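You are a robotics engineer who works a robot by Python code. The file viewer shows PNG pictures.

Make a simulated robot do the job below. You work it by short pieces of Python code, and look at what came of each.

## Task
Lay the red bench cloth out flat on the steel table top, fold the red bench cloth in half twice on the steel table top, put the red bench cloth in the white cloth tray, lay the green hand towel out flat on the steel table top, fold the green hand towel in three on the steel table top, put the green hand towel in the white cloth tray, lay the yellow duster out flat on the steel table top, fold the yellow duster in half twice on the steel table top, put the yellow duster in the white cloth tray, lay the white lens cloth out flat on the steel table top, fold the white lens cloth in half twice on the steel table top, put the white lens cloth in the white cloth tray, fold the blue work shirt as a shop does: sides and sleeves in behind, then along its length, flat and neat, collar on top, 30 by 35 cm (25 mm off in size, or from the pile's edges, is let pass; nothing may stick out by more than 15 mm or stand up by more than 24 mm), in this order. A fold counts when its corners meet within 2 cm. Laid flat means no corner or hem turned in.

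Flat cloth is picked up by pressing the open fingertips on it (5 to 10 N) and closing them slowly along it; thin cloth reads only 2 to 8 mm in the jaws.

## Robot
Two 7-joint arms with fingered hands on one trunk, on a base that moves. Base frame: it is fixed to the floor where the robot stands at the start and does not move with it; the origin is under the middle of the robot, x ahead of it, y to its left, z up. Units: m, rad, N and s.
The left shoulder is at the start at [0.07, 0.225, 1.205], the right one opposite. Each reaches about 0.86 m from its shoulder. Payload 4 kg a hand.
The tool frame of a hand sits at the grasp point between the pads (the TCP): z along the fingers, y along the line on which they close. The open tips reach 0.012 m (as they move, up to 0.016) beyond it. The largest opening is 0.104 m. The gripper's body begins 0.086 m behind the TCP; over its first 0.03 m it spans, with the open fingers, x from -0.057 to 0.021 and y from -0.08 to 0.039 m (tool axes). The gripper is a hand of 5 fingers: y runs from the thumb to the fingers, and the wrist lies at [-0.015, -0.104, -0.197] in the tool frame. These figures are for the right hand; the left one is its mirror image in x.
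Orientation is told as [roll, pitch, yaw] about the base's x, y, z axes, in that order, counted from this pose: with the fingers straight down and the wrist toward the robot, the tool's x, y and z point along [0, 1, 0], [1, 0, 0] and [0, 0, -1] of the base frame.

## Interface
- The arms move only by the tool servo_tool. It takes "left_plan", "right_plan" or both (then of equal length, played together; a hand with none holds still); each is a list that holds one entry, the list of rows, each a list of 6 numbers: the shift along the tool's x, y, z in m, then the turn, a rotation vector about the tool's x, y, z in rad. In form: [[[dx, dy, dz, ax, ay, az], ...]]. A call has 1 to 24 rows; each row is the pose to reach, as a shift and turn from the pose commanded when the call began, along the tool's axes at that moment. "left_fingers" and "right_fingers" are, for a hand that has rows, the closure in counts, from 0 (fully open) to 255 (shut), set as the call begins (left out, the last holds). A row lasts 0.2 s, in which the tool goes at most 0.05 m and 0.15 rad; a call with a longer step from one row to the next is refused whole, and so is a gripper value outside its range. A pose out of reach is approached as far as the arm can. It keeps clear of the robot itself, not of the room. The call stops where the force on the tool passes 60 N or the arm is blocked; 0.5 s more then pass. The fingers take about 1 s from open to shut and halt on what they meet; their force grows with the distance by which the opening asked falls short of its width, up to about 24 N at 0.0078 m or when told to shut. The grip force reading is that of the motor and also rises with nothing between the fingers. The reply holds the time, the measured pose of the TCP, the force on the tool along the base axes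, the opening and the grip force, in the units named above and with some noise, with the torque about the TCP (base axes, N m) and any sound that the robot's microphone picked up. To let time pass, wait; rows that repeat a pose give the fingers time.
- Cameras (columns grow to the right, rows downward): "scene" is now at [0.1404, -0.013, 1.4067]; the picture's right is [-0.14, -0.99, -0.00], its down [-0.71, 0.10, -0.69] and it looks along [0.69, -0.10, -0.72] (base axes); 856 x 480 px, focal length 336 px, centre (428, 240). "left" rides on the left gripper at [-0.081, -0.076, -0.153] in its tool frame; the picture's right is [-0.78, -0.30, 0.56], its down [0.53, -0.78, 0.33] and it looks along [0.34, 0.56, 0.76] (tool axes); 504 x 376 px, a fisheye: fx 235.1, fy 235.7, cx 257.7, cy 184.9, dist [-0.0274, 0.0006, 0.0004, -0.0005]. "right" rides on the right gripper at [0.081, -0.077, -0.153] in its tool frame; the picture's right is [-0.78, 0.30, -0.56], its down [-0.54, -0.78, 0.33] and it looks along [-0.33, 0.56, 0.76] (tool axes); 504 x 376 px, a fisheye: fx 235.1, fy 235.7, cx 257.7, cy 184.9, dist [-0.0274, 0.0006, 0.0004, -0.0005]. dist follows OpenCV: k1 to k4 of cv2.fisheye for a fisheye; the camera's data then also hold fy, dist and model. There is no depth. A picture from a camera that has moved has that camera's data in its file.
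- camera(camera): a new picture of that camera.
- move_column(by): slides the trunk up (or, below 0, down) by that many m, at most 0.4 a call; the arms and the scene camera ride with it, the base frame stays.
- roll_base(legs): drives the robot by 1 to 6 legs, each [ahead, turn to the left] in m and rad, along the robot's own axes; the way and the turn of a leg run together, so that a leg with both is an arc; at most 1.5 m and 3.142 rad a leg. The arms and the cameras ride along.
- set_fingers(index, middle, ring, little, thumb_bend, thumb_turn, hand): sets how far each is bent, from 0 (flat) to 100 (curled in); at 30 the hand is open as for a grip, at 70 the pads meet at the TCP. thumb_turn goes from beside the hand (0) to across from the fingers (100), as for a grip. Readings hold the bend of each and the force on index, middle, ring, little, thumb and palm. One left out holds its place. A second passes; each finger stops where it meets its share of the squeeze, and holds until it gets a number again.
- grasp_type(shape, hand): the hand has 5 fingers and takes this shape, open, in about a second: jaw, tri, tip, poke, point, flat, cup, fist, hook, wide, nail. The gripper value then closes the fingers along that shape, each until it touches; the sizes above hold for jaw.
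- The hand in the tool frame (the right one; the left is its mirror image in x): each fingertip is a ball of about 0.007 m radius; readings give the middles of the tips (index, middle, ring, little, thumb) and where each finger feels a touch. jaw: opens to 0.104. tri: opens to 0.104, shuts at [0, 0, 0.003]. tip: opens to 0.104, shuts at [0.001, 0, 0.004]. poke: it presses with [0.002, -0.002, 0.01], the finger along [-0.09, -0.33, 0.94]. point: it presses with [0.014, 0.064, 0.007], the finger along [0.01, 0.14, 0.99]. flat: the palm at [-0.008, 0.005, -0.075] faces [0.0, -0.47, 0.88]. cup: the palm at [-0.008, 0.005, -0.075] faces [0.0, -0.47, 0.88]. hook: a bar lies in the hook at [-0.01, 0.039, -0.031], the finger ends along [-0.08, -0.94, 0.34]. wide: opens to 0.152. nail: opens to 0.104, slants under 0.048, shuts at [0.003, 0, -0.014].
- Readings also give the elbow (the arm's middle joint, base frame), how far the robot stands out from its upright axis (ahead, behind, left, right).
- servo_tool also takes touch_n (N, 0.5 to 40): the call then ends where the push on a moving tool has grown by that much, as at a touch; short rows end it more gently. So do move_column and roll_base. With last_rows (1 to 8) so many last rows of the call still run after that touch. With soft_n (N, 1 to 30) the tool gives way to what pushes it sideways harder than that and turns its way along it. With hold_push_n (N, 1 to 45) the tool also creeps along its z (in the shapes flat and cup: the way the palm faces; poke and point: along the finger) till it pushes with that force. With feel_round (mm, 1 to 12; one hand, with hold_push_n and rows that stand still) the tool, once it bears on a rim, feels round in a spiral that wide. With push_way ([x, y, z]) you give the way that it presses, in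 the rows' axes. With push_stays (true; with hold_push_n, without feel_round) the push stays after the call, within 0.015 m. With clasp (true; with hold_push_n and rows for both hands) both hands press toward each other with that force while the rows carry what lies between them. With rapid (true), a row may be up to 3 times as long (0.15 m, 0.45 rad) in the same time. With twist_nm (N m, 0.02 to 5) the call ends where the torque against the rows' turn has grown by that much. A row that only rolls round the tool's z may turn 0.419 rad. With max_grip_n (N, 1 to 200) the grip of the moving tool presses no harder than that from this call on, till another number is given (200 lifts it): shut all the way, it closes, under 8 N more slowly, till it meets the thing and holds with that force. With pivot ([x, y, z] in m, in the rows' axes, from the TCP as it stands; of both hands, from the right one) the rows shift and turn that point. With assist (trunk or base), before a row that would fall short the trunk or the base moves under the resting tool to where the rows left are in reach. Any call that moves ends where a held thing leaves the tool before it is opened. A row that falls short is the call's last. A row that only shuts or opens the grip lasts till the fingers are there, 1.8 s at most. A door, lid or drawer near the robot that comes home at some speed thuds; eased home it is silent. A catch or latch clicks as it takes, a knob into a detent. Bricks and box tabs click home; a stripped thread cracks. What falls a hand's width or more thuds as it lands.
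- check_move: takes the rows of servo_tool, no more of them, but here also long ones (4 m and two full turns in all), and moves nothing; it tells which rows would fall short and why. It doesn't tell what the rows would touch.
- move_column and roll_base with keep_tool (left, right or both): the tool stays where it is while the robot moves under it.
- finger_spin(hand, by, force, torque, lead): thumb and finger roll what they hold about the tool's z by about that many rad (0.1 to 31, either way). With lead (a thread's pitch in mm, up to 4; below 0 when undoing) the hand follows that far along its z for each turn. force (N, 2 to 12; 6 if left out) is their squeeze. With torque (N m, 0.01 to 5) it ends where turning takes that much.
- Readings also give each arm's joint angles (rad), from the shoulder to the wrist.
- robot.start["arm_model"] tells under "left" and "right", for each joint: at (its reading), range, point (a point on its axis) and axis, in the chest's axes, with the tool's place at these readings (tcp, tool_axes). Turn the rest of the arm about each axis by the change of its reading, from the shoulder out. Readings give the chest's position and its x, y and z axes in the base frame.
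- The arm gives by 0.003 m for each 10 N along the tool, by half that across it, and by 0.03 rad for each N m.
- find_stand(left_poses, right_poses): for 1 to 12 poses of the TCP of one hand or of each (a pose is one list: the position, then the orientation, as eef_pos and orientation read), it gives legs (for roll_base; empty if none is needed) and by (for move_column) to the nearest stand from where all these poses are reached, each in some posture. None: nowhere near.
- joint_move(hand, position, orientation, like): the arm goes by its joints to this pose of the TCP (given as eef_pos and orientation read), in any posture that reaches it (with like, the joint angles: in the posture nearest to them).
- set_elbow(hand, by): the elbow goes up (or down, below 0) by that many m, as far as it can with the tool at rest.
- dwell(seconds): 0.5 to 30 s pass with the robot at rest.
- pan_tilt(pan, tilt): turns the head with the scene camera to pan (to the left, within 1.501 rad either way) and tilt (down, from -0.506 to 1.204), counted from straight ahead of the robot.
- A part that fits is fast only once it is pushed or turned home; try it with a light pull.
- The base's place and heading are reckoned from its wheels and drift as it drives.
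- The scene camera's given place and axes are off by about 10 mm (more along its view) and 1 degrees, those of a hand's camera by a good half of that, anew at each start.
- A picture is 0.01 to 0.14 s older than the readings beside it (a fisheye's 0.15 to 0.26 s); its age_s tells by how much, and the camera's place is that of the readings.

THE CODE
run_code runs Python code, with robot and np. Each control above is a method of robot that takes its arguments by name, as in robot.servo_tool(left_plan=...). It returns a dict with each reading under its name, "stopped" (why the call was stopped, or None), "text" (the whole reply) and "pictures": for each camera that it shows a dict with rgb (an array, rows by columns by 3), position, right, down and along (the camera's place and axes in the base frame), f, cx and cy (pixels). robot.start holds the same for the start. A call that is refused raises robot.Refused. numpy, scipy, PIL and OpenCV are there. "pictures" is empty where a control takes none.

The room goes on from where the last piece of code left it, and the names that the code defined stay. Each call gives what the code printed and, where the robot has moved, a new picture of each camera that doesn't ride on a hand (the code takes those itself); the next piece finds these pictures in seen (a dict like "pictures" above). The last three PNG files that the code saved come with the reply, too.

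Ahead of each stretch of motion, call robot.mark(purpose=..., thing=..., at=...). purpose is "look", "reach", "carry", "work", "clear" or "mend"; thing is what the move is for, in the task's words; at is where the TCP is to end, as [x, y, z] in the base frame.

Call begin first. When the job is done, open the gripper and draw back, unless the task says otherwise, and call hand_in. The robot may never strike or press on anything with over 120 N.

Request:
begin()

```text
The code runs in /workdir/runs/start0.
t: 0.0
left_eef_pos: [0.6107, -0.0005, 1.0937]
left_orientation: [0.0, 0.0, 0.001]
left_force: [-0.9, -0.9, 0.5]
left_ft_torque: [-0.02, -0.03, 0.01]
left_gripper_width: 0.1039
left_gripper_force: 0.1
left_shape: jaw
left_bend: [30.0, 30.0, 30.0, 30.0, 30.0, 97.0]
left_finger forces: [0.0, 0.1, 0.0, 0.0, 0.1, 0.0]
left_fingertips: [[-0.0064, 0.0575, 0.0033], [0.0107, 0.0591, 0.0044], [0.0281, 0.0603, -0.0003], [0.0425, 0.0573, -0.0197], [-0.0004, -0.0588, 0.002]]
left_joint angles: [1.246, 0.089, -0.834, 1.52, 0.51, -1.859, 0.869]
left_elbow: [0.3895, 0.2422, 1.115]
right_eef_pos: [0.4044, -0.4568, 1.1609]
right_orientation: [0.0, 0.001, 0.001]
right_force: [-0.1, 0.3, 0.6]
right_ft_torque: [-0.04, -0.02, 0.0]
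right_gripper_width: 0.1035
right_gripper_force: 0.0
right_shape: jaw
right_bend: [30.0, 30.0, 30.0, 30.0, 30.0, 97.0]
right_finger forces: [0.1, 0.0, 0.1, 0.0, 0.1, 0.0]
right_fingertips: [[0.006, 0.058, 0.0031], [-0.0113, 0.0592, 0.0048], [-0.0275, 0.0593, 0.0005], [-0.0431, 0.0579, -0.0185], [-0.0002, -0.0589, 0.0022]]
right_joint angles: [0.229, 1.281, 0.562, 2.035, 1.388, -1.801, 0.305]
right_elbow: [0.1071, -0.5449, 1.1279]
trunk travel left (down, up): [-0.7, 0.24]
robot x, y, heading: [0.0009, 0.0012, -0.002]
stands out: [0.687, 0.27, 0.311, 0.614]
chest position: [0.0006, -0.0001, 1.2048]
chest axes: [[1.0, 0.0, -0.0002], [0.0, 1.0, 0.0002], [0.0002, -0.0002, 1.0]]
head pan, tilt: [-0.14, 0.803]
at 0 s; pictures: scene
```

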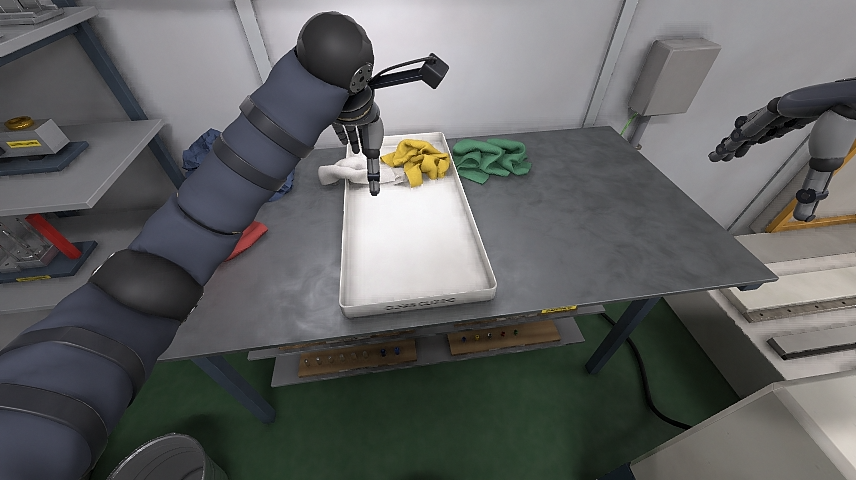

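```python
from PIL import Image
import cv2, json
print(robot.start.keys())
print({k:v for k,v in robot.start.items() if k not in('pictures','text')})
for c in ['scene','left','right']:
    r=robot.camera(camera=c)
    p=r['pictures'][c]
    print(c,{k:v for k,v in p.items() if k!='rgb'})
    im=Image.fromarray(p['rgb'])
    im=im.resize((im.width*2,im.height*2),Image.LANCZOS)
    im.save(c+'.png')
print([m for m in dir(robot) if not m.startswith('_')])
```

```text
dict_keys(['stopped', 'text', 't', 'left_eef_pos', 'left_orientation', 'left_force', 'left_ft_torque', 'left_gripper_width', 'left_gripper_force', 'left_shape', 'left_bend', 'left_finger forces', 'left_fingertips', 'left_joint angles', 'left_elbow', 'right_eef_pos', 'right_orientation', 'right_force', 'right_ft_torque', 'right_gripper_width', 'right_gripper_force', 'right_shape', 'right_bend', 'right_finger forces', 'right_fingertips', 'right_joint angles', 'right_elbow', 'trunk travel left (down, up)', 'robot x, y, heading', 'stands out', 'chest position', 'chest axes', 'head pan, tilt', 'pictures', 'arm_model'])
{'stopped': None, 't': 0.0, 'left_eef_pos': [0.6107, -0.0005, 1.0937], 'left_orientation': [0.0, 0.0, 0.001], 'left_force': [-0.9, -0.9, 0.5], 'left_ft_torque': [-0.02, -0.03, 0.01], 'left_gripper_width': 0.1039, 'left_gripper_force': 0.1, 'left_shape': 'jaw', 'left_bend': [30.0, 30.0, 30.0, 30.0, 30.0, 97.0], 'left_finger forces': [0.0, 0.1, 0.0, 0.0, 0.1, 0.0], 'left_fingertips': [[-0.0064, 0.0575, 0.0033], [0.0107, 0.0591, 0.0044], [0.0281, 0.0603, -0.0003], [0.0425, 0.0573, -0.0197], [-0.0004, -0.0588, 0.002]], 'left_joint angles': [1.246, 0.089, -0.834, 1.52, 0.51, -1.859, 0.869], 'left_elbow': [0.3895, 0.2422, 1.115], 'right_eef_pos': [0.4044, -0.4568, 1.1609], 'right_orientation': [0.0, 0.001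, 0.001], 'right_force': [-0.1, 0.3, 0.6], 'right_ft_torque': [-0.04, -0.02, 0.0], 'right_gripper_width': 0.1035, 'right_gripper_force': 0.0, 'right_shape': 'jaw', 'right_bend': [30.0, 30.0, 30.0, 30.0, 30.0, 97.0], 'right_finger forces': [0.1, 0.0, 0.1, 0.0, 0.1, 0.0], 'right_fingertips': [[0.006, 0.058, 0.0031], [-0.0113, 0.0592, 0.0048], [-0.0275, 0.0593, 0.0005], [-0.0431, 0.0579, -0.0185], [-0.0002, -0.0589, 0.0022]], 'right_joint angles': [0.229, 1.281, 0.562, 2.035, 1.388, -1.801, 0.305], 'right_elbow': [0.1071, -0.5449, 1.1279], 'trunk travel left (down, up)': [-0.7, 0.24], 'robot x, y, heading': [0.0009, 0.0012, -0.002], 'stands out': [0.687, 0.27, 0.311, 0.614], 'chest position': [0.0006, -0.0001, 1.2048], 'chest axes': [[1.0, 0.0, -0.0002], [0.0, 1.0, 0.0002], [0.0002, -0.0002, 1.0]], 'head pan, tilt': [-0.14, 0.803], 'arm_model': {'left': {'at': [1.24634, 0.08954, -0.83462, 1.52001, 0.50999, -1.85825, 0.86952], 'range': [[-1.15192, 2.96706], [-0.40143, 2.56563], [-2.56563, 2.56563], [0.03491, 2.51327], [-2.86234, 2.86234], [-2.00713, 2.00713], [-3.00197, 3.00197]], 'point': [[0.0698, 0.1552, 0.0], [0.0698, 0.2252, 0.0], [0.1633, 0.2341, -0.0314], [0.3869, 0.24, -0.0924], [0.4376, 0.1698, -0.04], [0.506, 0.0154, 0.0862], [0.5391, 0.0155, 0.0423]], 'axis': [[0.0, -1.0, 0.0002], [0.3186, 0.0002, 0.9479], [-0.9441, -0.0894, 0.3174], [-0.1792, -0.6689, -0.7214], [-0.3243, 0.7325, -0.5986], [-0.6098, -0.6457, -0.4597], [-0.6016, -0.0006, 0.7988]], 'slides': [False, False, False, False, False, False, False], 'tcp': [0.6104, 0.0006, -0.1111], 'tool_axes': [[-0.0008, 1.0, 0.0002], [1.0, 0.0008, -0.0003], [-0.0003, 0.0002, -1.0]]}, 'right': {'at': [0.22899, 1.28177, 0.56235, 2.0347, 1.38841, -1.80101, 0.30561], 'range': [[-1.15192, 2.96706], [-0.40143, 2.56563], [-2.56563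, 2.56563], [0.03491, 2.51327], [-2.86234, 2.86234], [-2.00713, 2.00713], [-3.00197, 3.00197]], 'point': [[0.0698, -0.1548, 0.0001], [0.0698, -0.2248, 0.0001], [0.0762, -0.3197, -0.0273], [0.1053, -0.5441, -0.0776], [0.1727, -0.5336, -0.0029], [0.3, -0.4718, 0.1534], [0.3331, -0.4717, 0.1094]], 'axis': [[0.0, -1.0, 0.0002], [-0.9739, 0.0, -0.2271], [0.0647, -0.9586, -0.2773], [-0.7035, -0.2409, 0.6686], [0.604, 0.2932, 0.7411], [0.2408, -0.9536, 0.181], [0.6019, 0.0004, -0.7985]], 'slides': [False, False, False, False, False, False, False], 'tcp': [0.4045, -0.4567, -0.0439], 'tool_axes': [[-0.0005, 1.0, 0.0001], [1.0, 0.0005, 0.0002], [0.0002, 0.0001, -1.0]]}}}
scene {'position': array([ 0.1404, -0.013 ,  1.4067]), 'right': array([-1.398e-01, -9.902e-01, -2.000e-04]), 'down': array([-0.712 ,  0.1007, -0.695 ]), 'along': array([ 0.6882, -0.0971, -0.719 ]), 'f': 336.1, 'cx': 428.0, 'cy': 240.0, 'age_s': 0.018}
left {'position': array([ 0.5345, -0.081 ,  1.2456]), 'right': array([-0.2954, -0.7772, -0.5556]), 'down': array([-0.7767,  0.5341, -0.3341]), 'along': array([ 0.5563,  0.3328, -0.7614]), 'f': 235.1, 'cx': 257.7, 'cy': 184.9, 'fy': 235.7, 'dist': array([-0.0274,  0.0006,  0.0004, -0.0005]), 'model': 'fisheye', 'age_s': 0.237}
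right {'position': array([ 0.3282, -0.3763,  1.3132]), 'right': array([ 0.2957, -0.776 ,  0.5572]), 'down': array([-0.7764, -0.5351, -0.3331]), 'along': array([ 0.5566, -0.334 , -0.7606]), 'f': 235.1, 'cx': 257.7, 'cy': 184.9, 'fy': 235.7, 'dist': array([-0.0274,  0.0006,  0.0004, -0.0005]), 'model': 'fisheye', 'age_s': 0.203}
['Refused', 'start']
at 0 s; pictures: scene.png, left.png, right.png
```

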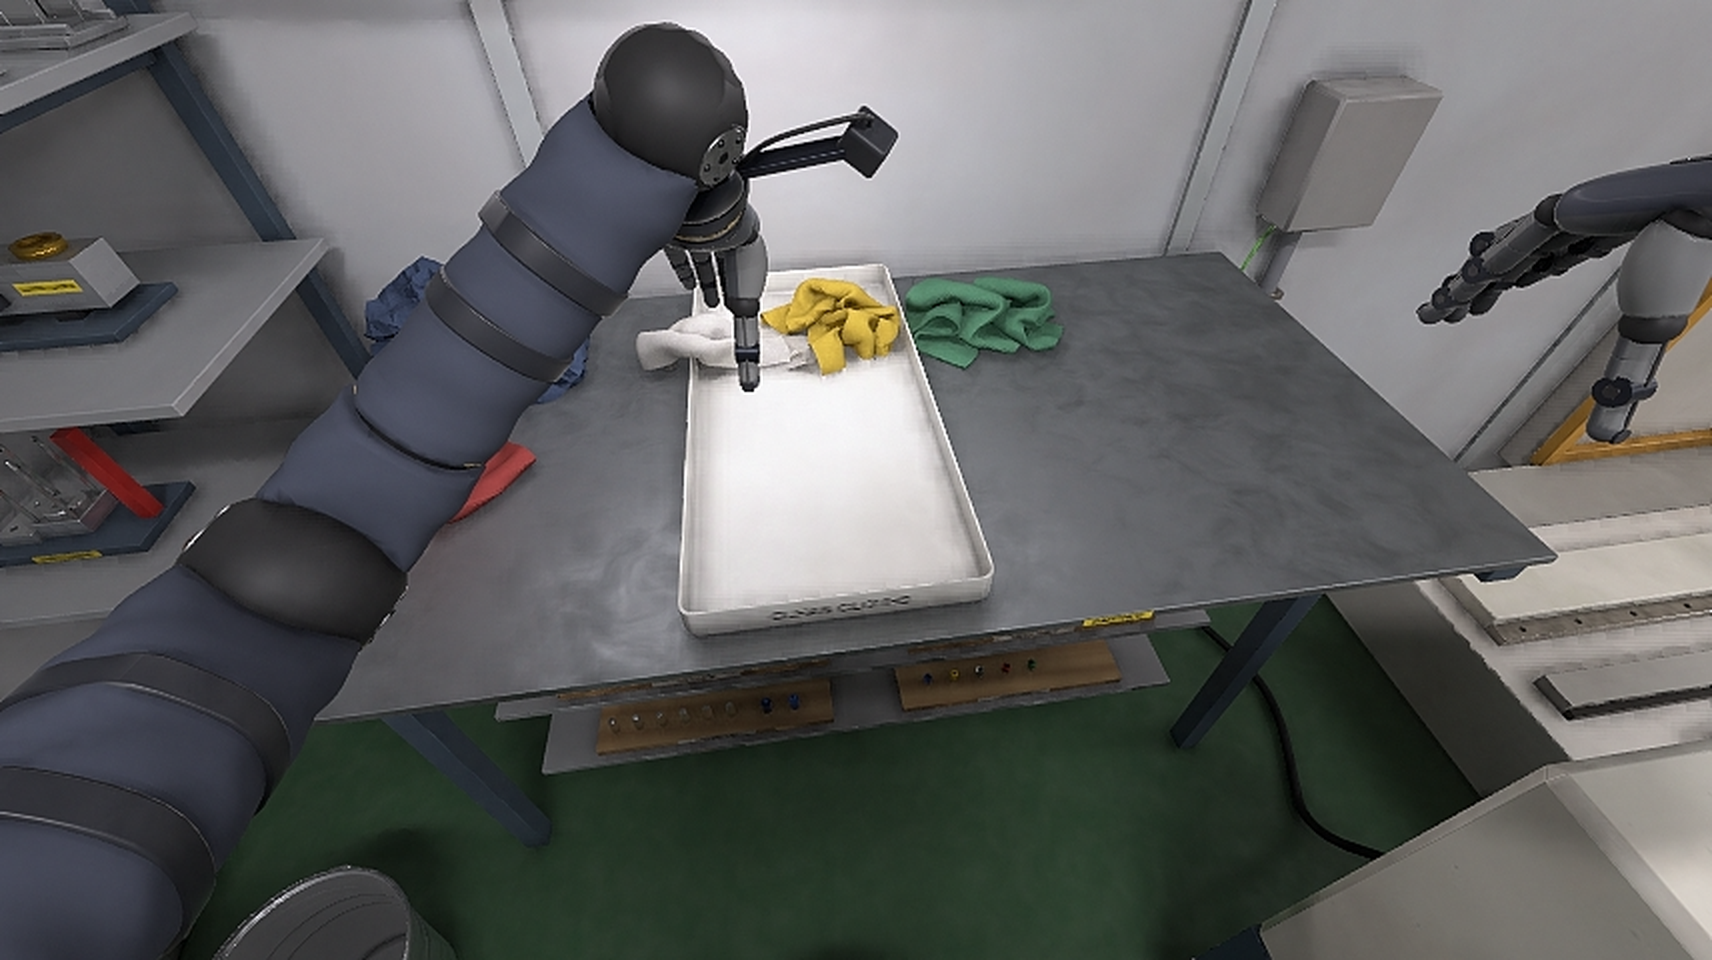

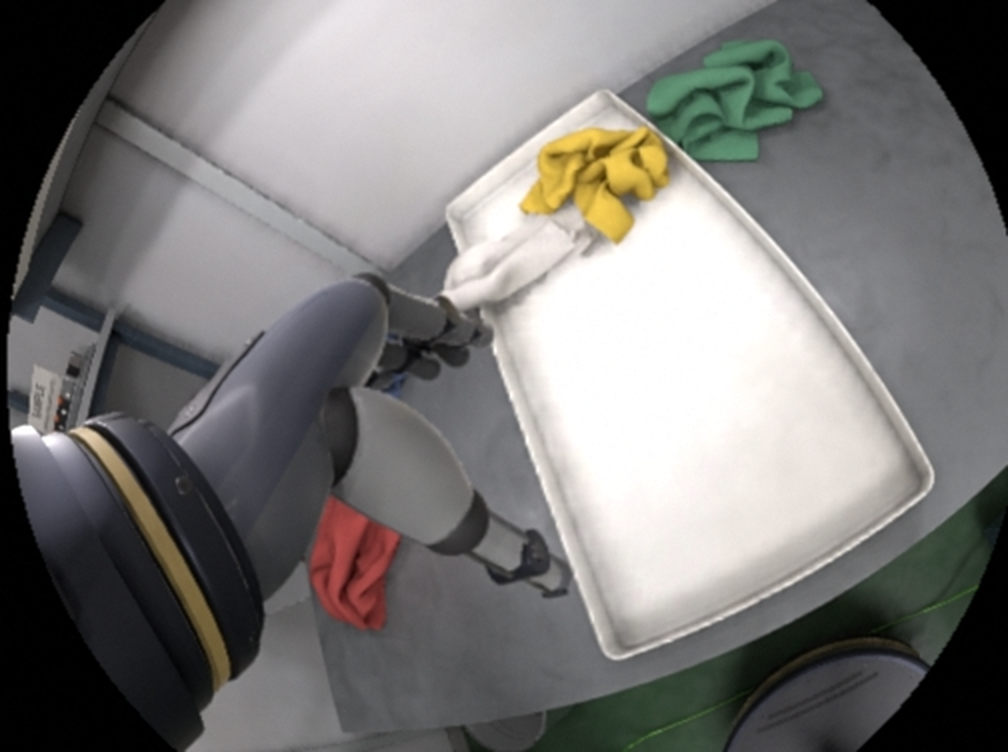

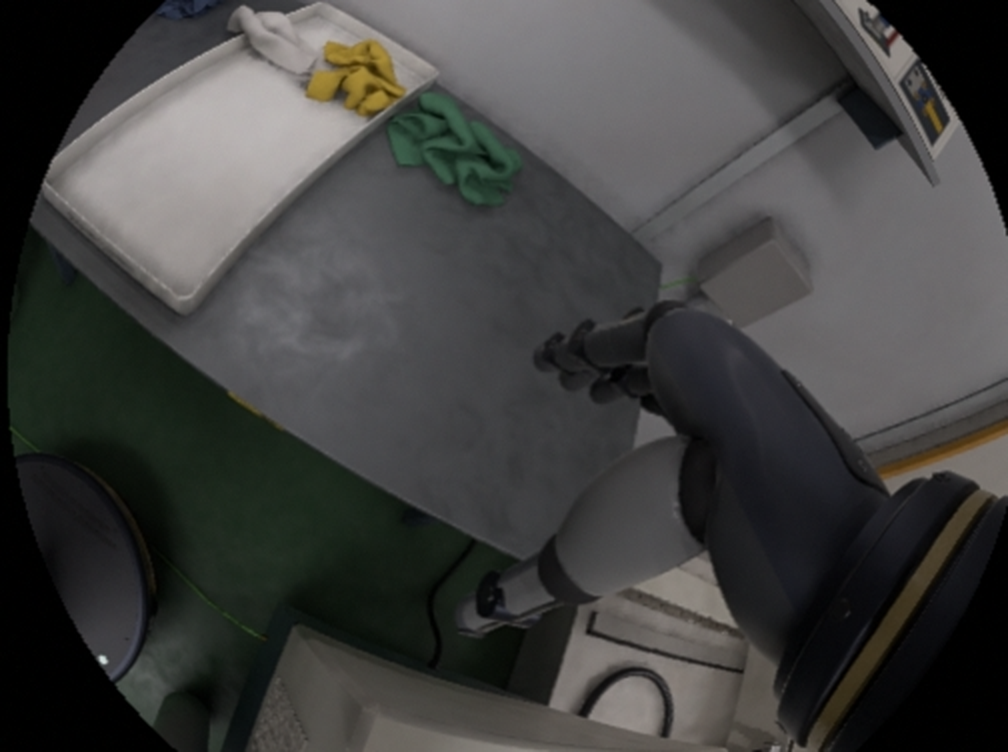

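```python
src = r'''
import numpy as np, cv2
from PIL import Image, ImageDraw
from scipy.spatial.transform import Rotation as Rot
def ray(p,u,v):
    if p.get('model')=='fisheye':
        x=(u-p['cx'])/p['f']; y=(v-p['cy'])/p['fy']
        td=np.hypot(x,y); th=td; k=p['dist']
        for _ in range(20):
            th=td/(1+k[0]*th**2+k[1]*th**4+k[2]*th**6+k[3]*th**8)
        s=np.sin(th)/max(td,1e-9)
        d=x*s*np.array(p['right'])+y*s*np.array(p['down'])+np.cos(th)*np.array(p['along'])
    else:
        d=(u-p['cx'])/p['f']*np.array(p['right'])+(v-p['cy'])/p['f']*np.array(p['down'])+np.array(p['along'])
    return np.array(p['position']), d/np.linalg.norm(d)
def proj(p,P):
    P=np.asarray(P,float)-np.array(p['position'])
    x=P@np.array(p['right']); y=P@np.array(p['down']); z=P@np.array(p['along'])
    if p.get('model')=='fisheye':
        r=np.hypot(x,y); th=np.arctan2(r,z); k=p['dist']
        td=th*(1+k[0]*th**2+k[1]*th**4+k[2]*th**6+k[3]*th**8)
        s=td/np.maximum(r,1e-9)
        return np.stack([p['cx']+p['f']*x*s,p['cy']+p['fy']*y*s],-1)
    z=np.where(z>1e-3,z,1e-3)
    return np.stack([p['cx']+p['f']*x/z,p['cy']+p['f']*y/z],-1)
def hit(p,u,v,z):
    o,d=ray(p,u,v); return o+d*(z-o[2])/d[2]
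def tri(obs):
    A=np.zeros((3,3));b=np.zeros(3);R=[]
    for p,u,v in obs:
        o,d=ray(p,u,v); M=np.eye(3)-np.outer(d,d); A+=M;b+=M@o;R.append((o,M))
    X=np.linalg.solve(A,b)
    return X,[round(float(np.linalg.norm(M@(X-o))),4) for o,M in R]
def ortho(p,x0,x1,y0,y1,z,res=0.001,name=None,grid=0.05,gain=1.0,marks=None):
    xs=np.arange(x1,x0,-res); ys=np.arange(y1,y0,-res)
    X,Y=np.meshgrid(xs,ys,indexing='ij')
    uv=proj(p,np.stack([X,Y,np.full_like(X,z)],-1)).astype(np.float32)
    im=cv2.remap(p['rgb'],uv[...,0],uv[...,1],cv2.INTER_CUBIC)
    im=np.clip(im.astype(float)*gain,0,255).astype(np.uint8)
    if name:
        I=Image.fromarray(im); D=ImageDraw.Draw(I,'RGBA')
        if grid:
            for x in np.arange(np.ceil(x0/grid)*grid,x1,grid):
                r=(x1-x)/res; D.line([(0,r),(I.width,r)],fill=(0,255,255,60)); D.text((2,r-11),'%.2f'%x,fill=(255,255,0,255))
            for y in np.arange(np.ceil(y0/grid)*grid,y1,grid):
                c=(y1-y)/res; D.line([(c,0),(c,I.height)],fill=(0,255,255,60)); D.text((c+2,2),'%.2f'%y,fill=(255,255,0,255))
        for m in (marks or []):
            r=(x1-m[0])/res;c=(y1-m[1])/res; D.ellipse([c-3,r-3,c+3,r+3],outline=(255,0,255,255))
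        I.save(name)
    return im
def crop(p,u0,v0,u1,v1,s,name,gain=1.0,ticks=20):
    a=np.clip(p['rgb'][v0:v1,u0:u1].astype(float)*gain,0,255).astype(np.uint8)
    I=Image.fromarray(a).resize(((u1-u0)*s,(v1-v0)*s),Image.BICUBIC); D=ImageDraw.Draw(I,'RGBA')
    if ticks:
        for u in range(-(-u0//ticks)*ticks,u1,ticks):
            c=(u-u0+.5)*s; D.line([(c,0),(c,8)],fill=(255,255,0,255)); D.text((c+2,8),str(u),fill=(255,255,0,255))
        for v in range(-(-v0//ticks)*ticks,v1,ticks):
            r=(v-v0+.5)*s; D.line([(0,r),(8,r)],fill=(255,255,0,255)); D.text((10,r-5),str(v),fill=(255,255,0,255))
    I.save(name)
'''
open('h1.py','w').write(src); exec(src)
def cam(c): return robot.camera(camera=c)['pictures'][c]
S0,L0,R0=cam('scene'),cam('left'),cam('right')
np.set_printoptions(precision=4,suppress=True)
print('tray NR',tri([(S0,495,286),(L0,466,239),(R0,91.5,151)]))
print('tray NL',tri([(S0,340,304),(L0,307.5,329),(R0,22.5,93)]))
print('tray FR',tri([(S0,442.5,132.5),(L0,303,45),(R0,219,36)]))
print('table FR',tri([(S0,610,126.5),(R0,330,132)]))
print('green corner',tri([(S0,482.5,183.5),(L0,379,80),(R0,200,82)]))
for z in [0.72,0.75,0.78,0.8]:
    print(z,hit(S0,778,278,z),hit(S0,610,126.5,z),hit(L0,171,365,z))
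```

```text
tray NR (array([ 0.5076, -0.2028,  0.8587]), [0.01, 0.0033, 0.0127])
tray NL (array([0.5108, 0.099 , 0.8441]), [0.0167, 0.0061, 0.0166])
tray FR (array([ 1.1575, -0.2081,  0.8465]), [0.0049, 0.0034, 0.0067])
table FR (array([ 1.2292, -0.8682,  0.7812]), [0.0063, 0.0063])
green corner (array([ 0.9036, -0.2849,  0.813 ]), [0.0075, 0.0019, 0.0064])
0.72 [ 0.5382 -0.9744  0.72  ] [ 1.3495 -0.959   0.72  ] [0.4617 0.7381 0.72  ]
0.75 [ 0.5208 -0.9324  0.75  ] [ 1.2967 -0.9176  0.75  ] [0.4659 0.6914 0.75  ]
0.78 [ 0.5034 -0.8904  0.78  ] [ 1.2439 -0.8763  0.78  ] [0.47   0.6446 0.78  ]
0.8 [ 0.4918 -0.8624  0.8   ] [ 1.2087 -0.8488  0.8   ] [0.4728 0.6134 0.8   ]
at 0 s; pictures: none, as the robot has not moved
```

```python
ortho(S0,0.3,1.35,-1.0,0.8,0.8,res=0.0015,name='a.png',grid=0.1)
ortho(L0,0.3,1.35,-1.0,0.8,0.8,res=0.0015,name='b.png',grid=0.1)
ortho(R0,0.3,1.35,-1.0,0.8,0.8,res=0.0015,name='c.png',grid=0.1,gain=1.4)
```

```text
at 0 s; pictures: a.png, b.png, c.png
```

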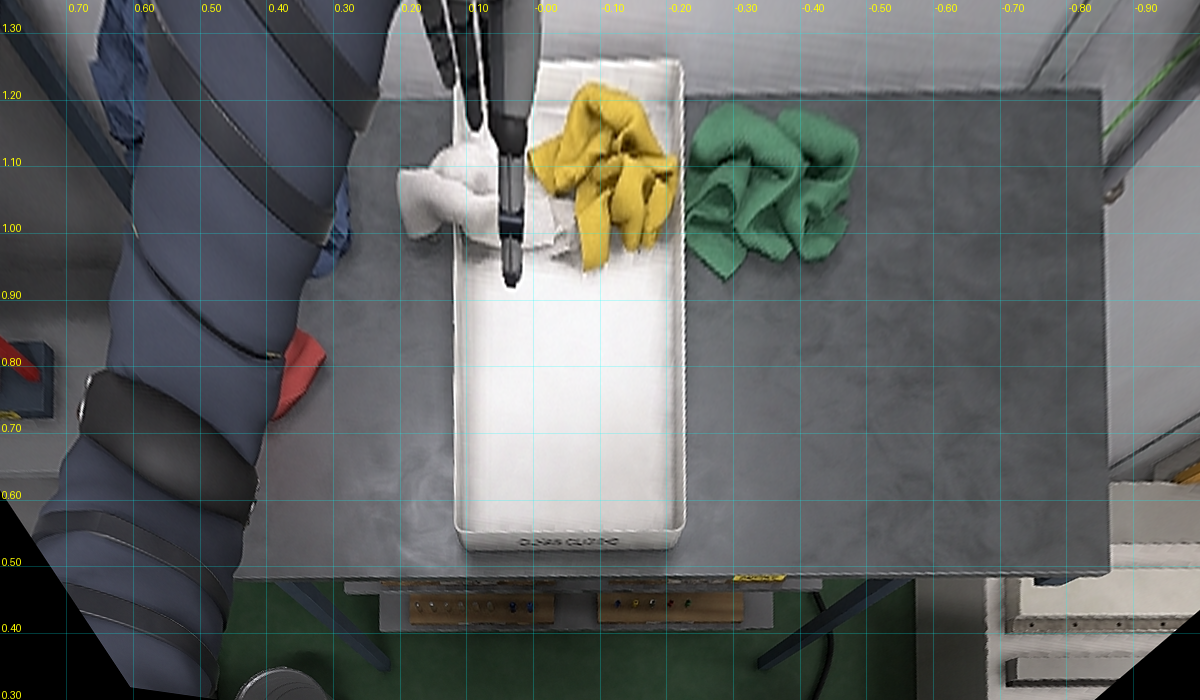

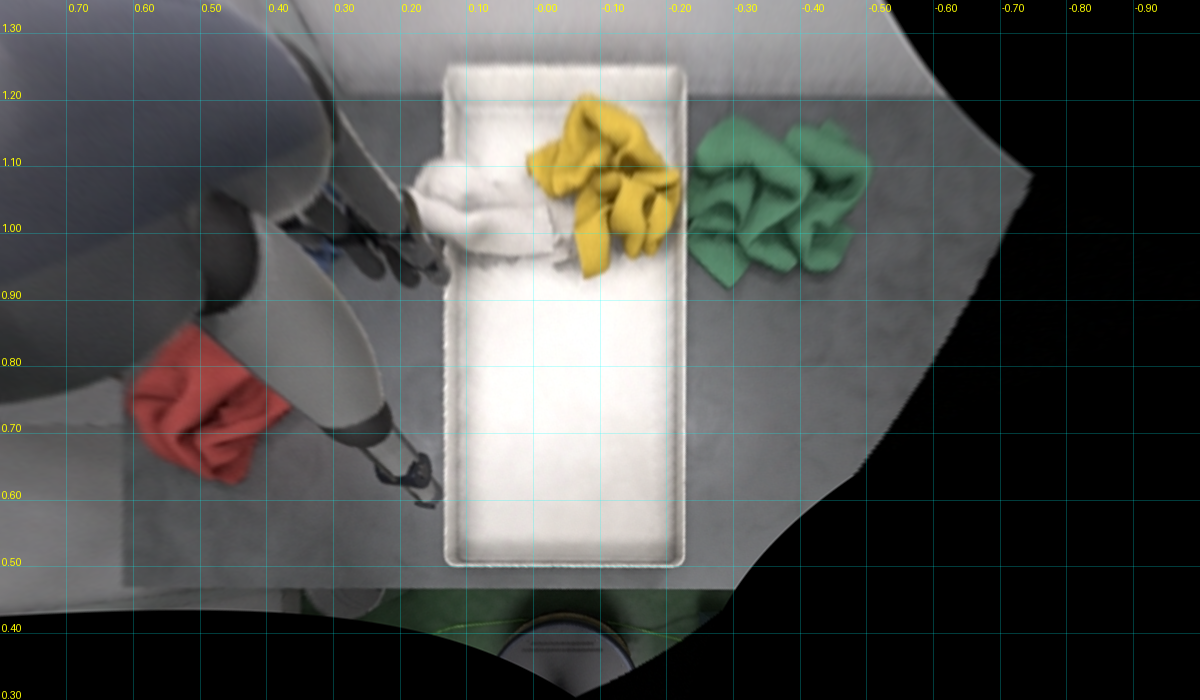

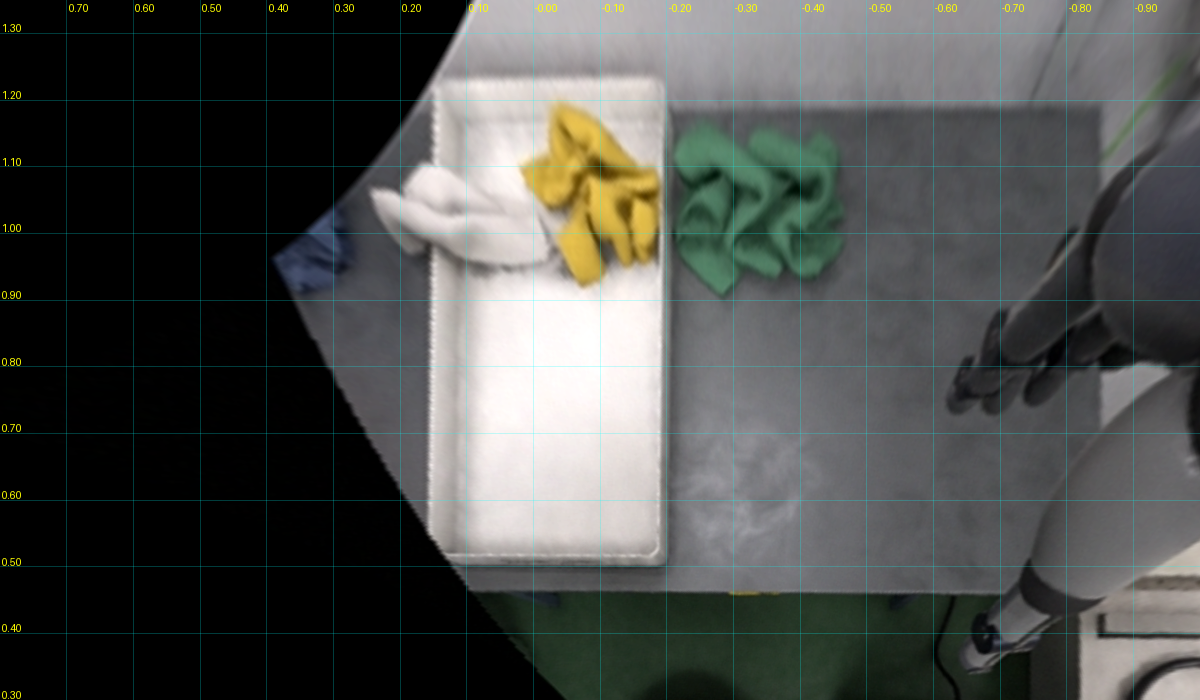

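```python
print('box corner',tri([(S0,775,384),(R0,148,312)]))
print('right leg foot',hit(S0,592,372,0.0), 'left leg foot',hit(S0,272,422,0))
print('shelf left corner', [hit(S0,90,208,z) for z in (0.8,0.9,1.0)], [hit(S0,163,120,z) for z in (0.8,0.9,1.0)])
print('bin', [hit(S0,170,434,z) for z in (0.3,0.4)], [hit(L0,270,358,z) for z in (0.3,0.4)])
ortho(R0,-0.5,0.8,-1.3,0.5,0.0,res=0.002,name='a.png',grid=0.1,gain=2)
ortho(S0,-0.2,1.1,-1.3,0.9,0.0,res=0.002,name='b.png',grid=0.1,gain=1.5)
ortho(L0,-0.5,0.8,-0.8,1.0,0.0,res=0.002,name='c.png',grid=0.1,gain=1.5)
```

```text
box corner (array([ 0.2667, -0.4498,  0.9794]), [0.0294, 0.0294])
right leg foot [ 0.623  -0.7797  0.    ] left leg foot [0.6124 0.5226 0.    ]
shelf left corner [array([0.9739, 0.8135, 0.8   ]), array([0.8365, 0.6773, 0.9   ]), array([0.6991, 0.5411, 1.    ])] [array([1.4972, 0.8218, 0.8   ]), array([1.2735, 0.6842, 0.9   ]), array([1.0499, 0.5466, 1.    ])]
bin [array([0.5204, 0.6996, 0.3   ]), array([0.486 , 0.6352, 0.4   ])] [array([0.3796, 0.5815, 0.3   ]), array([0.3959, 0.5114, 0.4   ])]
at 0 s; pictures: a.png, b.png, c.png
```

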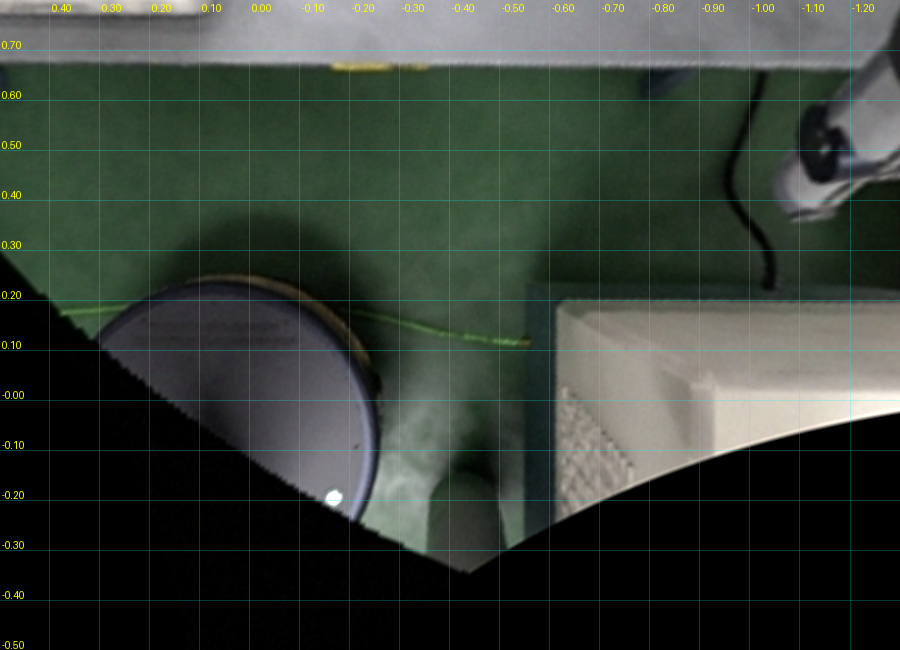

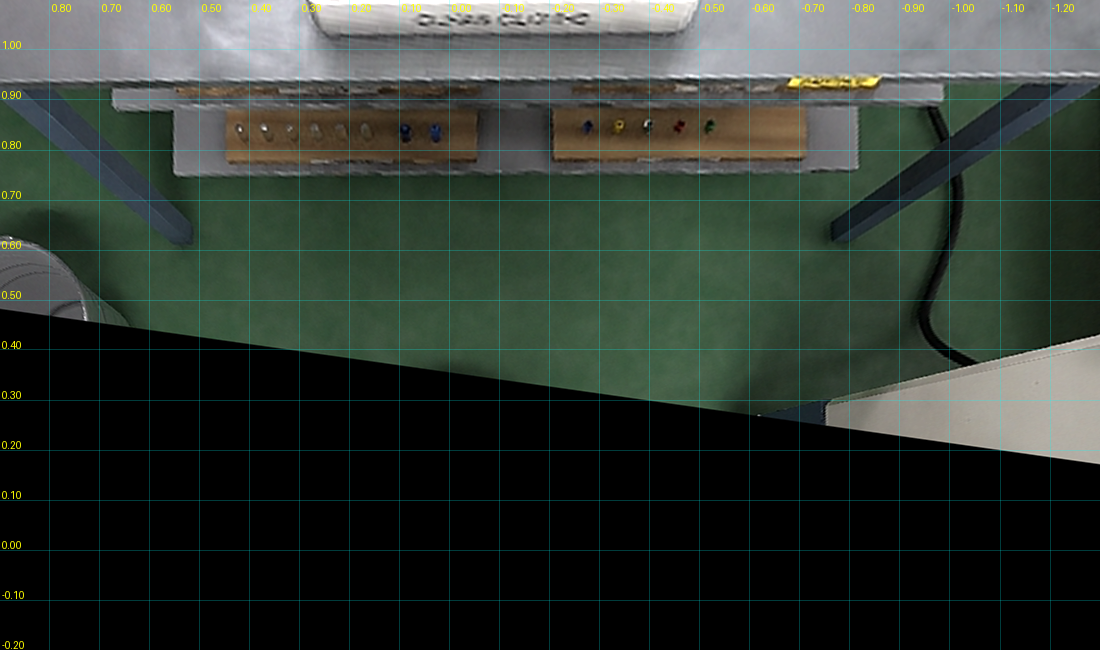

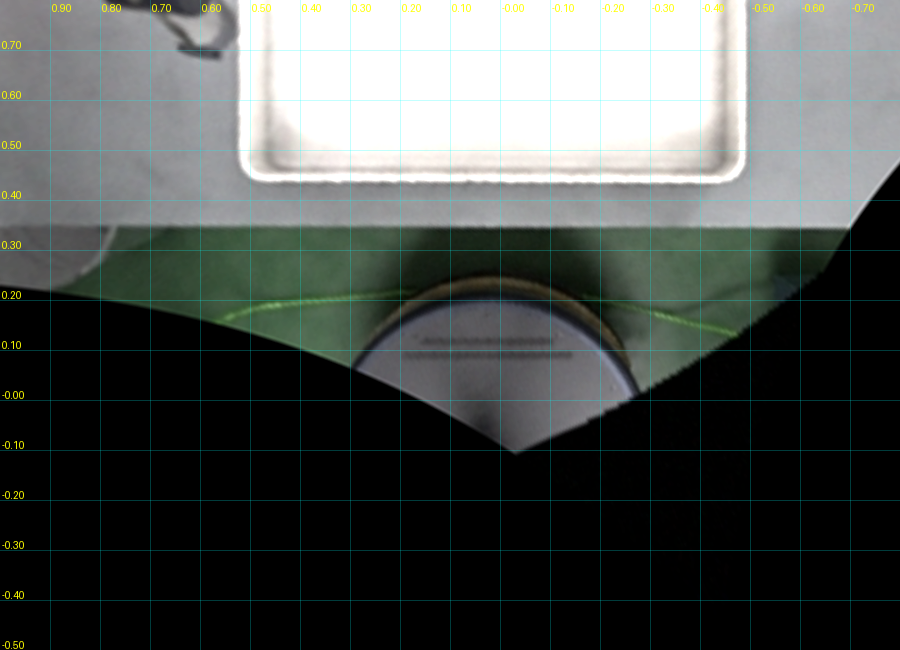

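```python
robot.mark(purpose='look',thing='floor and machine right of the robot',at=[0.404,-0.457,1.161])
r=robot.pan_tilt(pan=-1.15,tilt=0.85)
S1=cam('scene')
Image.fromarray(S1['rgb']).resize((1712,960),Image.LANCZOS).save('a.png')
print({k:v for k,v in S1.items() if k!='rgb'})
```

```text
{'position': array([ 0.0861, -0.0807,  1.4023]), 'right': array([-0.9131, -0.4078,  0.0001]), 'down': array([-0.3067,  0.6867, -0.6591]), 'along': array([ 0.2687, -0.6018, -0.752 ]), 'f': 336.1, 'cx': 428.0, 'cy': 240.0, 'age_s': 0.018}
at 2 s; pictures: scene, a.png
```

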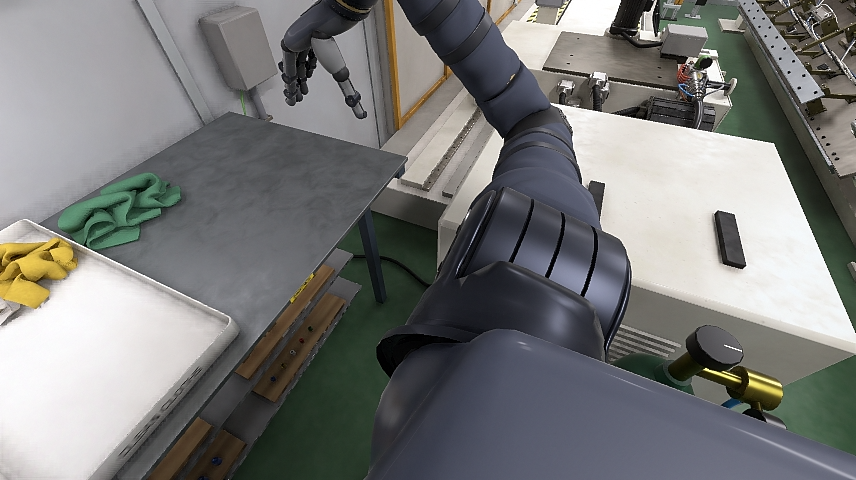

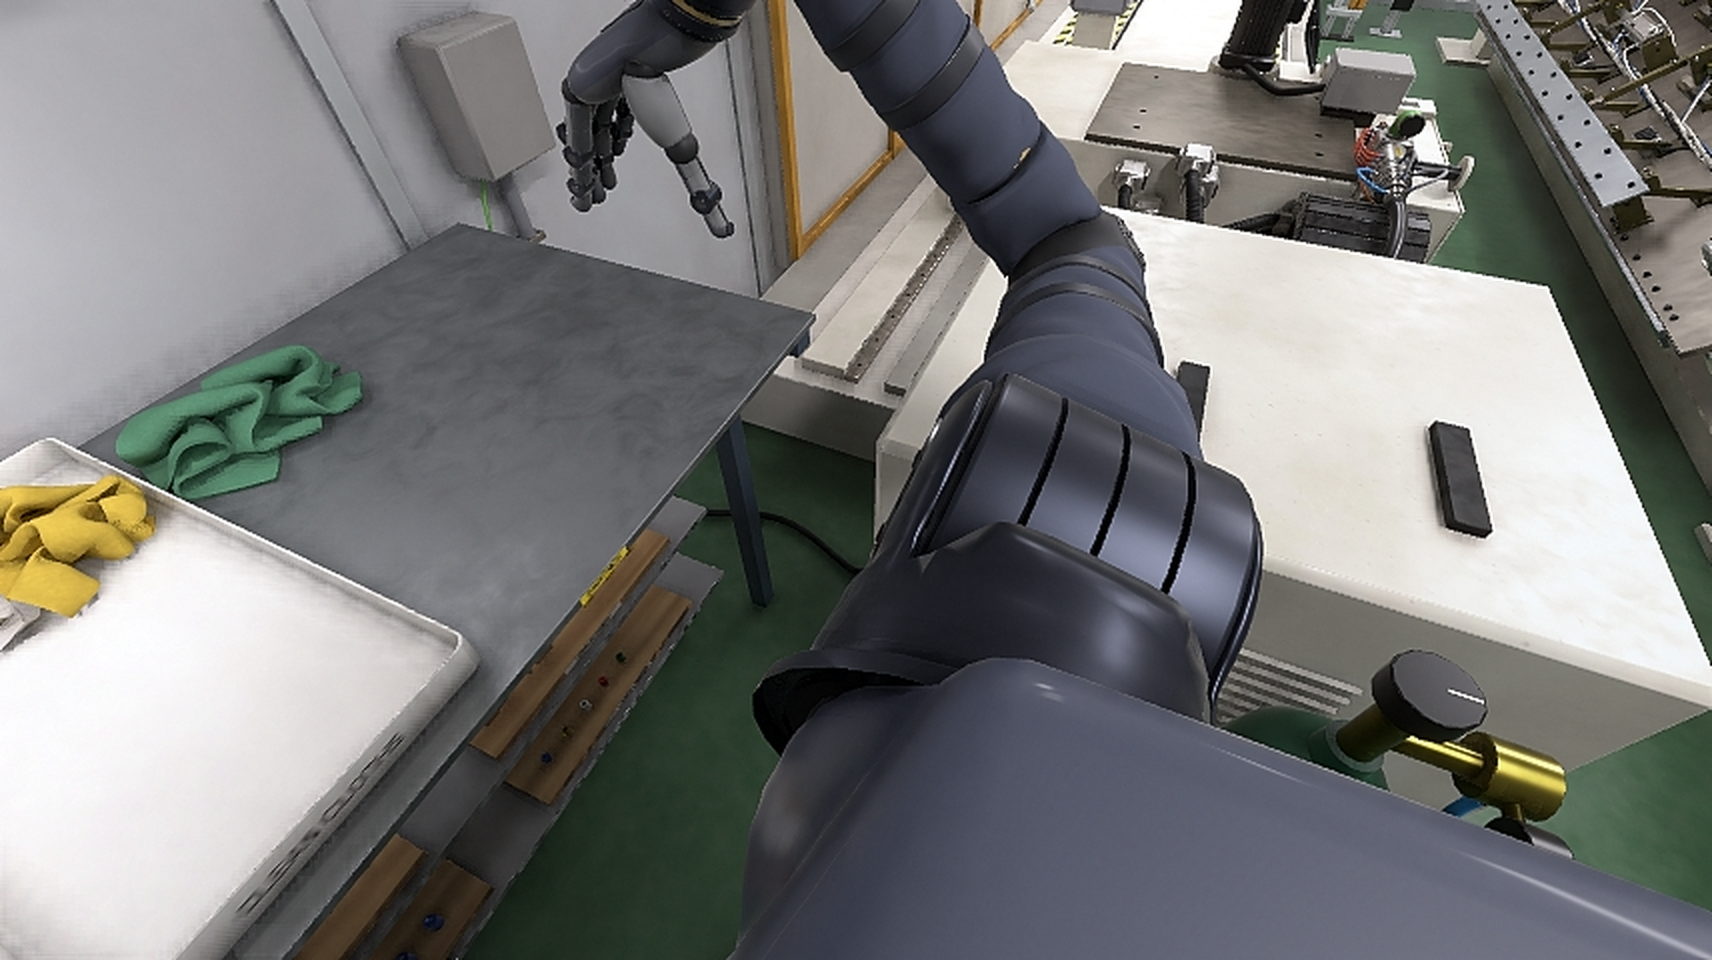

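```python
import time
src2=r'''
from scipy.optimize import least_squares
R00=np.array([[0,1,0],[1,0,0],[0,0,-1.]]).T
def RM(rpy): return Rot.from_euler('xyz',rpy).as_matrix()@R00
def RPY(R): return Rot.from_matrix(R@R00.T).as_euler('xyz')
def Rz(a): return Rot.from_euler('z',a).as_matrix()
def ori(yaw=0,pitch=0,lean=0):
    # yaw about vertical, pitch about the hand's side axis (neg = fingers forward), lean about closing line
    return Rz(yaw)@Rot.from_euler('y',pitch).as_matrix()@Rot.from_euler('x',lean).as_matrix()@R00
AM=robot.start['arm_model']
def _rod(a,t):
    K=np.array([[0,-a[2],a[1]],[a[2],0,-a[0]],[-a[1],a[0],0]]); return np.eye(3)+np.sin(t)*K+(1-np.cos(t))*K@K
_AX={h:[np.array(a)/np.linalg.norm(a) for a in AM[h]['axis']] for h in AM}
_PT={h:[np.array(a) for a in AM[h]['point']] for h in AM}
def fk(h,q,full=False):
    m=AM[h]; R=np.eye(3); t=np.zeros(3); pts=[];axs=[]
    for i in range(7):
        a=_AX[h][i]; p=_PT[h][i]
        pts.append(R@p+t); axs.append(R@a)
        Ri=_rod(a,q[i]-m['at'][i]); t=t+R@(p-Ri@p); R=R@Ri
    P=R@np.array(m['tcp'])+t; RR=R@np.array(m['tool_axes']).T
    return (P,RR,pts,axs) if full else (P,RR)
def ik(h,P,R,chest,head,q0=None,it=60,margin=0.03):
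    Rc=Rz(head); Pl=Rc.T@(np.array(P)-np.array(chest)); Rl=Rc.T@R
    lo,hi=np.array(AM[h]['range']).T; lo=lo+margin; hi=hi-margin
    q=np.array(q0 if q0 is not None else [0.6,0.6,0,1.5,0.8,-1.3,0.3],float)
    for k in range(it):
        p,r,pts,axs=fk(h,q,True)
        e=np.r_[Pl-p,0.3*Rot.from_matrix(Rl@r.T).as_rotvec()]
        if np.linalg.norm(e)<3e-4: break
        J=np.array([np.r_[np.cross(axs[i],p-pts[i]),0.3*axs[i]] for i in range(7)]).T
        w=np.ones(7)
        for _ in range(2):
            Jw=J*w; dq=w*(Jw.T@np.linalg.solve(Jw@Jw.T+1e-3*np.eye(6),e))
            bad=((q+dq<lo)&(q<=lo+1e-6))|((q+dq>hi)&(q>=hi-1e-6))
            if not bad.any(): break
            w[bad]=0
        s=min(1,0.4/max(1e-9,np.abs(dq).max())); q=np.clip(q+s*dq,lo,hi)
    return q,float(np.linalg.norm(e)),Rc@pts[3]+np.array(chest)
'''
open('h2.py','w').write(src2); exec(src2)
for z in (0.9,1.0,1.1,1.2): print('valve',z,hit(S1,715,347,z))
print('cab top', [hit(S1,u,v,0.8) for u,v in [(438,222),(855,352),(775,143)]])
print('trunk front',[hit(S1,370,450,z) for z in (1.2,1.25,1.3)],[hit(S1,385,385,z) for z in (1.2,1.25,1.3)])
for cz in (1.1,1.2):
  for h,yaws in (('left',(0,-0.8,-1.57)),('right',(0,0.8,1.57))):
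    for yaw in yaws:
        print(cz,h,yaw)
        for x in (1.0,0.9,0.8,0.7,0.6,0.5):
            print('  %.1f '%x+''.join('#' if ik(h,[x,y,0.81],ori(yaw),[0.24,-0.25,cz],-0.3)[1]<2e-3 else '.' for y in np.arange(-0.1,-0.91,-0.1)))
```

```text
valve 0.9 [-0.2318 -0.4627  0.9   ]
valve 1.0 [-0.1685 -0.3867  1.    ]
valve 1.1 [-0.1052 -0.3106  1.1   ]
valve 1.2 [-0.0419 -0.2345  1.2   ]
cab top [array([ 0.3029, -0.6275,  0.8   ]), array([-0.5299, -0.6331,  0.8   ]), array([-0.5417, -1.39  ,  0.8   ])]
trunk front [array([ 0.1269, -0.0985,  1.2   ]), array([ 0.1168, -0.0941,  1.25  ]), array([ 0.1067, -0.0897,  1.3   ])] [array([ 0.1355, -0.1302,  1.2   ]), array([ 0.1233, -0.1179,  1.25  ]), array([ 0.1111, -0.1057,  1.3   ])]
1.1 left 0
  1.0 ####.....
  0.9 #####....
  0.8 #####....
  0.7 .#####...
  0.6 ..##.....
  0.5 ..##.....
1.1 left -0.8
  1.0 ####.....
  0.9 #####....
  0.8 ######...
  0.7 ######...
  0.6 ..####...
  0.5 ...###...
1.1 left -1.57
  1.0 .........
  0.9 ####.....
  0.8 ######...
  0.7 ######...
  0.6 ######...
  0.5 ...###...
1.1 right 0
  1.0 .........
  0.9 ..#####..
  0.8 .########
  0.7 .########
  0.6 .########
  0.5 .##...###
1.1 right 0.8
  1.0 .........
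  0.9 ..####...
  0.8 #######..
  0.7 ########.
  0.6 #########
  0.5 ##...####
1.1 right 1.57
  1.0 .........
  0.9 .........
  0.8 .#####...
  0.7 ########.
  0.6 ########.
  0.5 #########
1.2 left 0
  1.0 ###......
  0.9 #####....
  0.8 #####....
  0.7 #####....
  0.6 .####....
  0.5 ..###....
1.2 left -0.8
  1.0 ###......
  0.9 #####....
  0.8 ######...
  0.7 ######...
  0.6 ######...
  0.5 ..####...
1.2 left -1.57
  1.0 .........
  0.9 ####.....
  0.8 #####....
  0.7 ######...
  0.6 ######...
  0.5 #.####...
1.2 right 0
  1.0 .........
  0.9 ..#####..
  0.8 .#######.
  0.7 .########
  0.6 #########
  0.5 #########
1.2 right 0.8
  1.0 .........
  0.9 ..###....
  0.8 .######..
  0.7 ########.
  0.6 #########
  0.5 #########
1.2 right 1.57
  1.0 .........
  0.9 .........
  0.8 .####....
  0.7 #######..
  0.6 ########.
  0.5 #########
at 2 s; pictures: none, as the robot has not moved
```

```python
robot.mark(purpose='reach',thing='red bench cloth (stand at the steel table)',at=[0.86,-0.32,1.094])
r=robot.roll_base(legs=[[0,-0.73],[0.35,0],[0,0.58]])
print(r['text'])
r=robot.pan_tilt(pan=0.75,tilt=0.8)
S2=cam('scene')
ST=r
Image.fromarray(S2['rgb']).resize((1712,960),Image.LANCZOS).save('a.png')
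```

```text
t: 11.1
left_eef_pos: [0.8329, -0.4458, 1.0928]
left_orientation: [0.002, 0.0, -0.361]
left_force: [0.6, -0.5, 0.3]
left_ft_torque: [-0.02, -0.01, -0.03]
left_gripper_width: 0.1039
left_gripper_force: 0.0
left_shape: jaw
left_bend: [30.0, 30.0, 30.0, 30.0, 30.0, 97.0]
left_finger forces: [0.1, 0.0, 0.1, 0.0, 0.0, 0.0]
left_fingertips: [[-0.0064, 0.0575, 0.0033], [0.0107, 0.0591, 0.0044], [0.0281, 0.0603, -0.0003], [0.0425, 0.0573, -0.0197], [-0.0004, -0.0588, 0.002]]
left_joint angles: [1.246, 0.089, -0.834, 1.52, 0.51, -1.859, 0.869]
left_elbow: [0.7072, -0.1427, 1.1124]
right_eef_pos: [0.4774, -0.801, 1.1613]
right_orientation: [-0.001, -0.001, -0.359]
right_force: [-0.6, -0.2, 0.3]
right_ft_torque: [-0.02, -0.01, -0.03]
right_gripper_width: 0.1035
right_gripper_force: 0.0
right_shape: jaw
right_bend: [30.0, 30.0, 30.0, 30.0, 30.0, 97.0]
right_finger forces: [0.0, 0.0, 0.0, 0.0, 0.0, 0.0]
right_fingertips: [[0.006, 0.058, 0.0031], [-0.0113, 0.0592, 0.0048], [-0.0275, 0.0593, 0.0005], [-0.0431, 0.0579, -0.0185], [-0.0002, -0.0589, 0.0022]]
right_joint angles: [0.229, 1.281, 0.562, 2.035, 1.389, -1.801, 0.305]
right_elbow: [0.1662, -0.7749, 1.1257]
trunk travel left (down, up): [-0.7, 0.24]
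robot x, y, heading: [0.2612, -0.2291, -0.359]
stands out: [0.687, 0.27, 0.311, 0.614]
chest position: [0.26, -0.2321, 1.2049]
chest axes: [[0.936, -0.3519, -0.0001], [0.3519, 0.936, 0.0002], [0.0001, -0.0002, 1.0]]
head pan, tilt: [-1.15, 0.852]
stops so far: 1
stopped in leg 3: the robot was blocked (the scanner: something stands in the base's way); the commanded pose is now the measured one
at 13 s; pictures: scene, a.png
```

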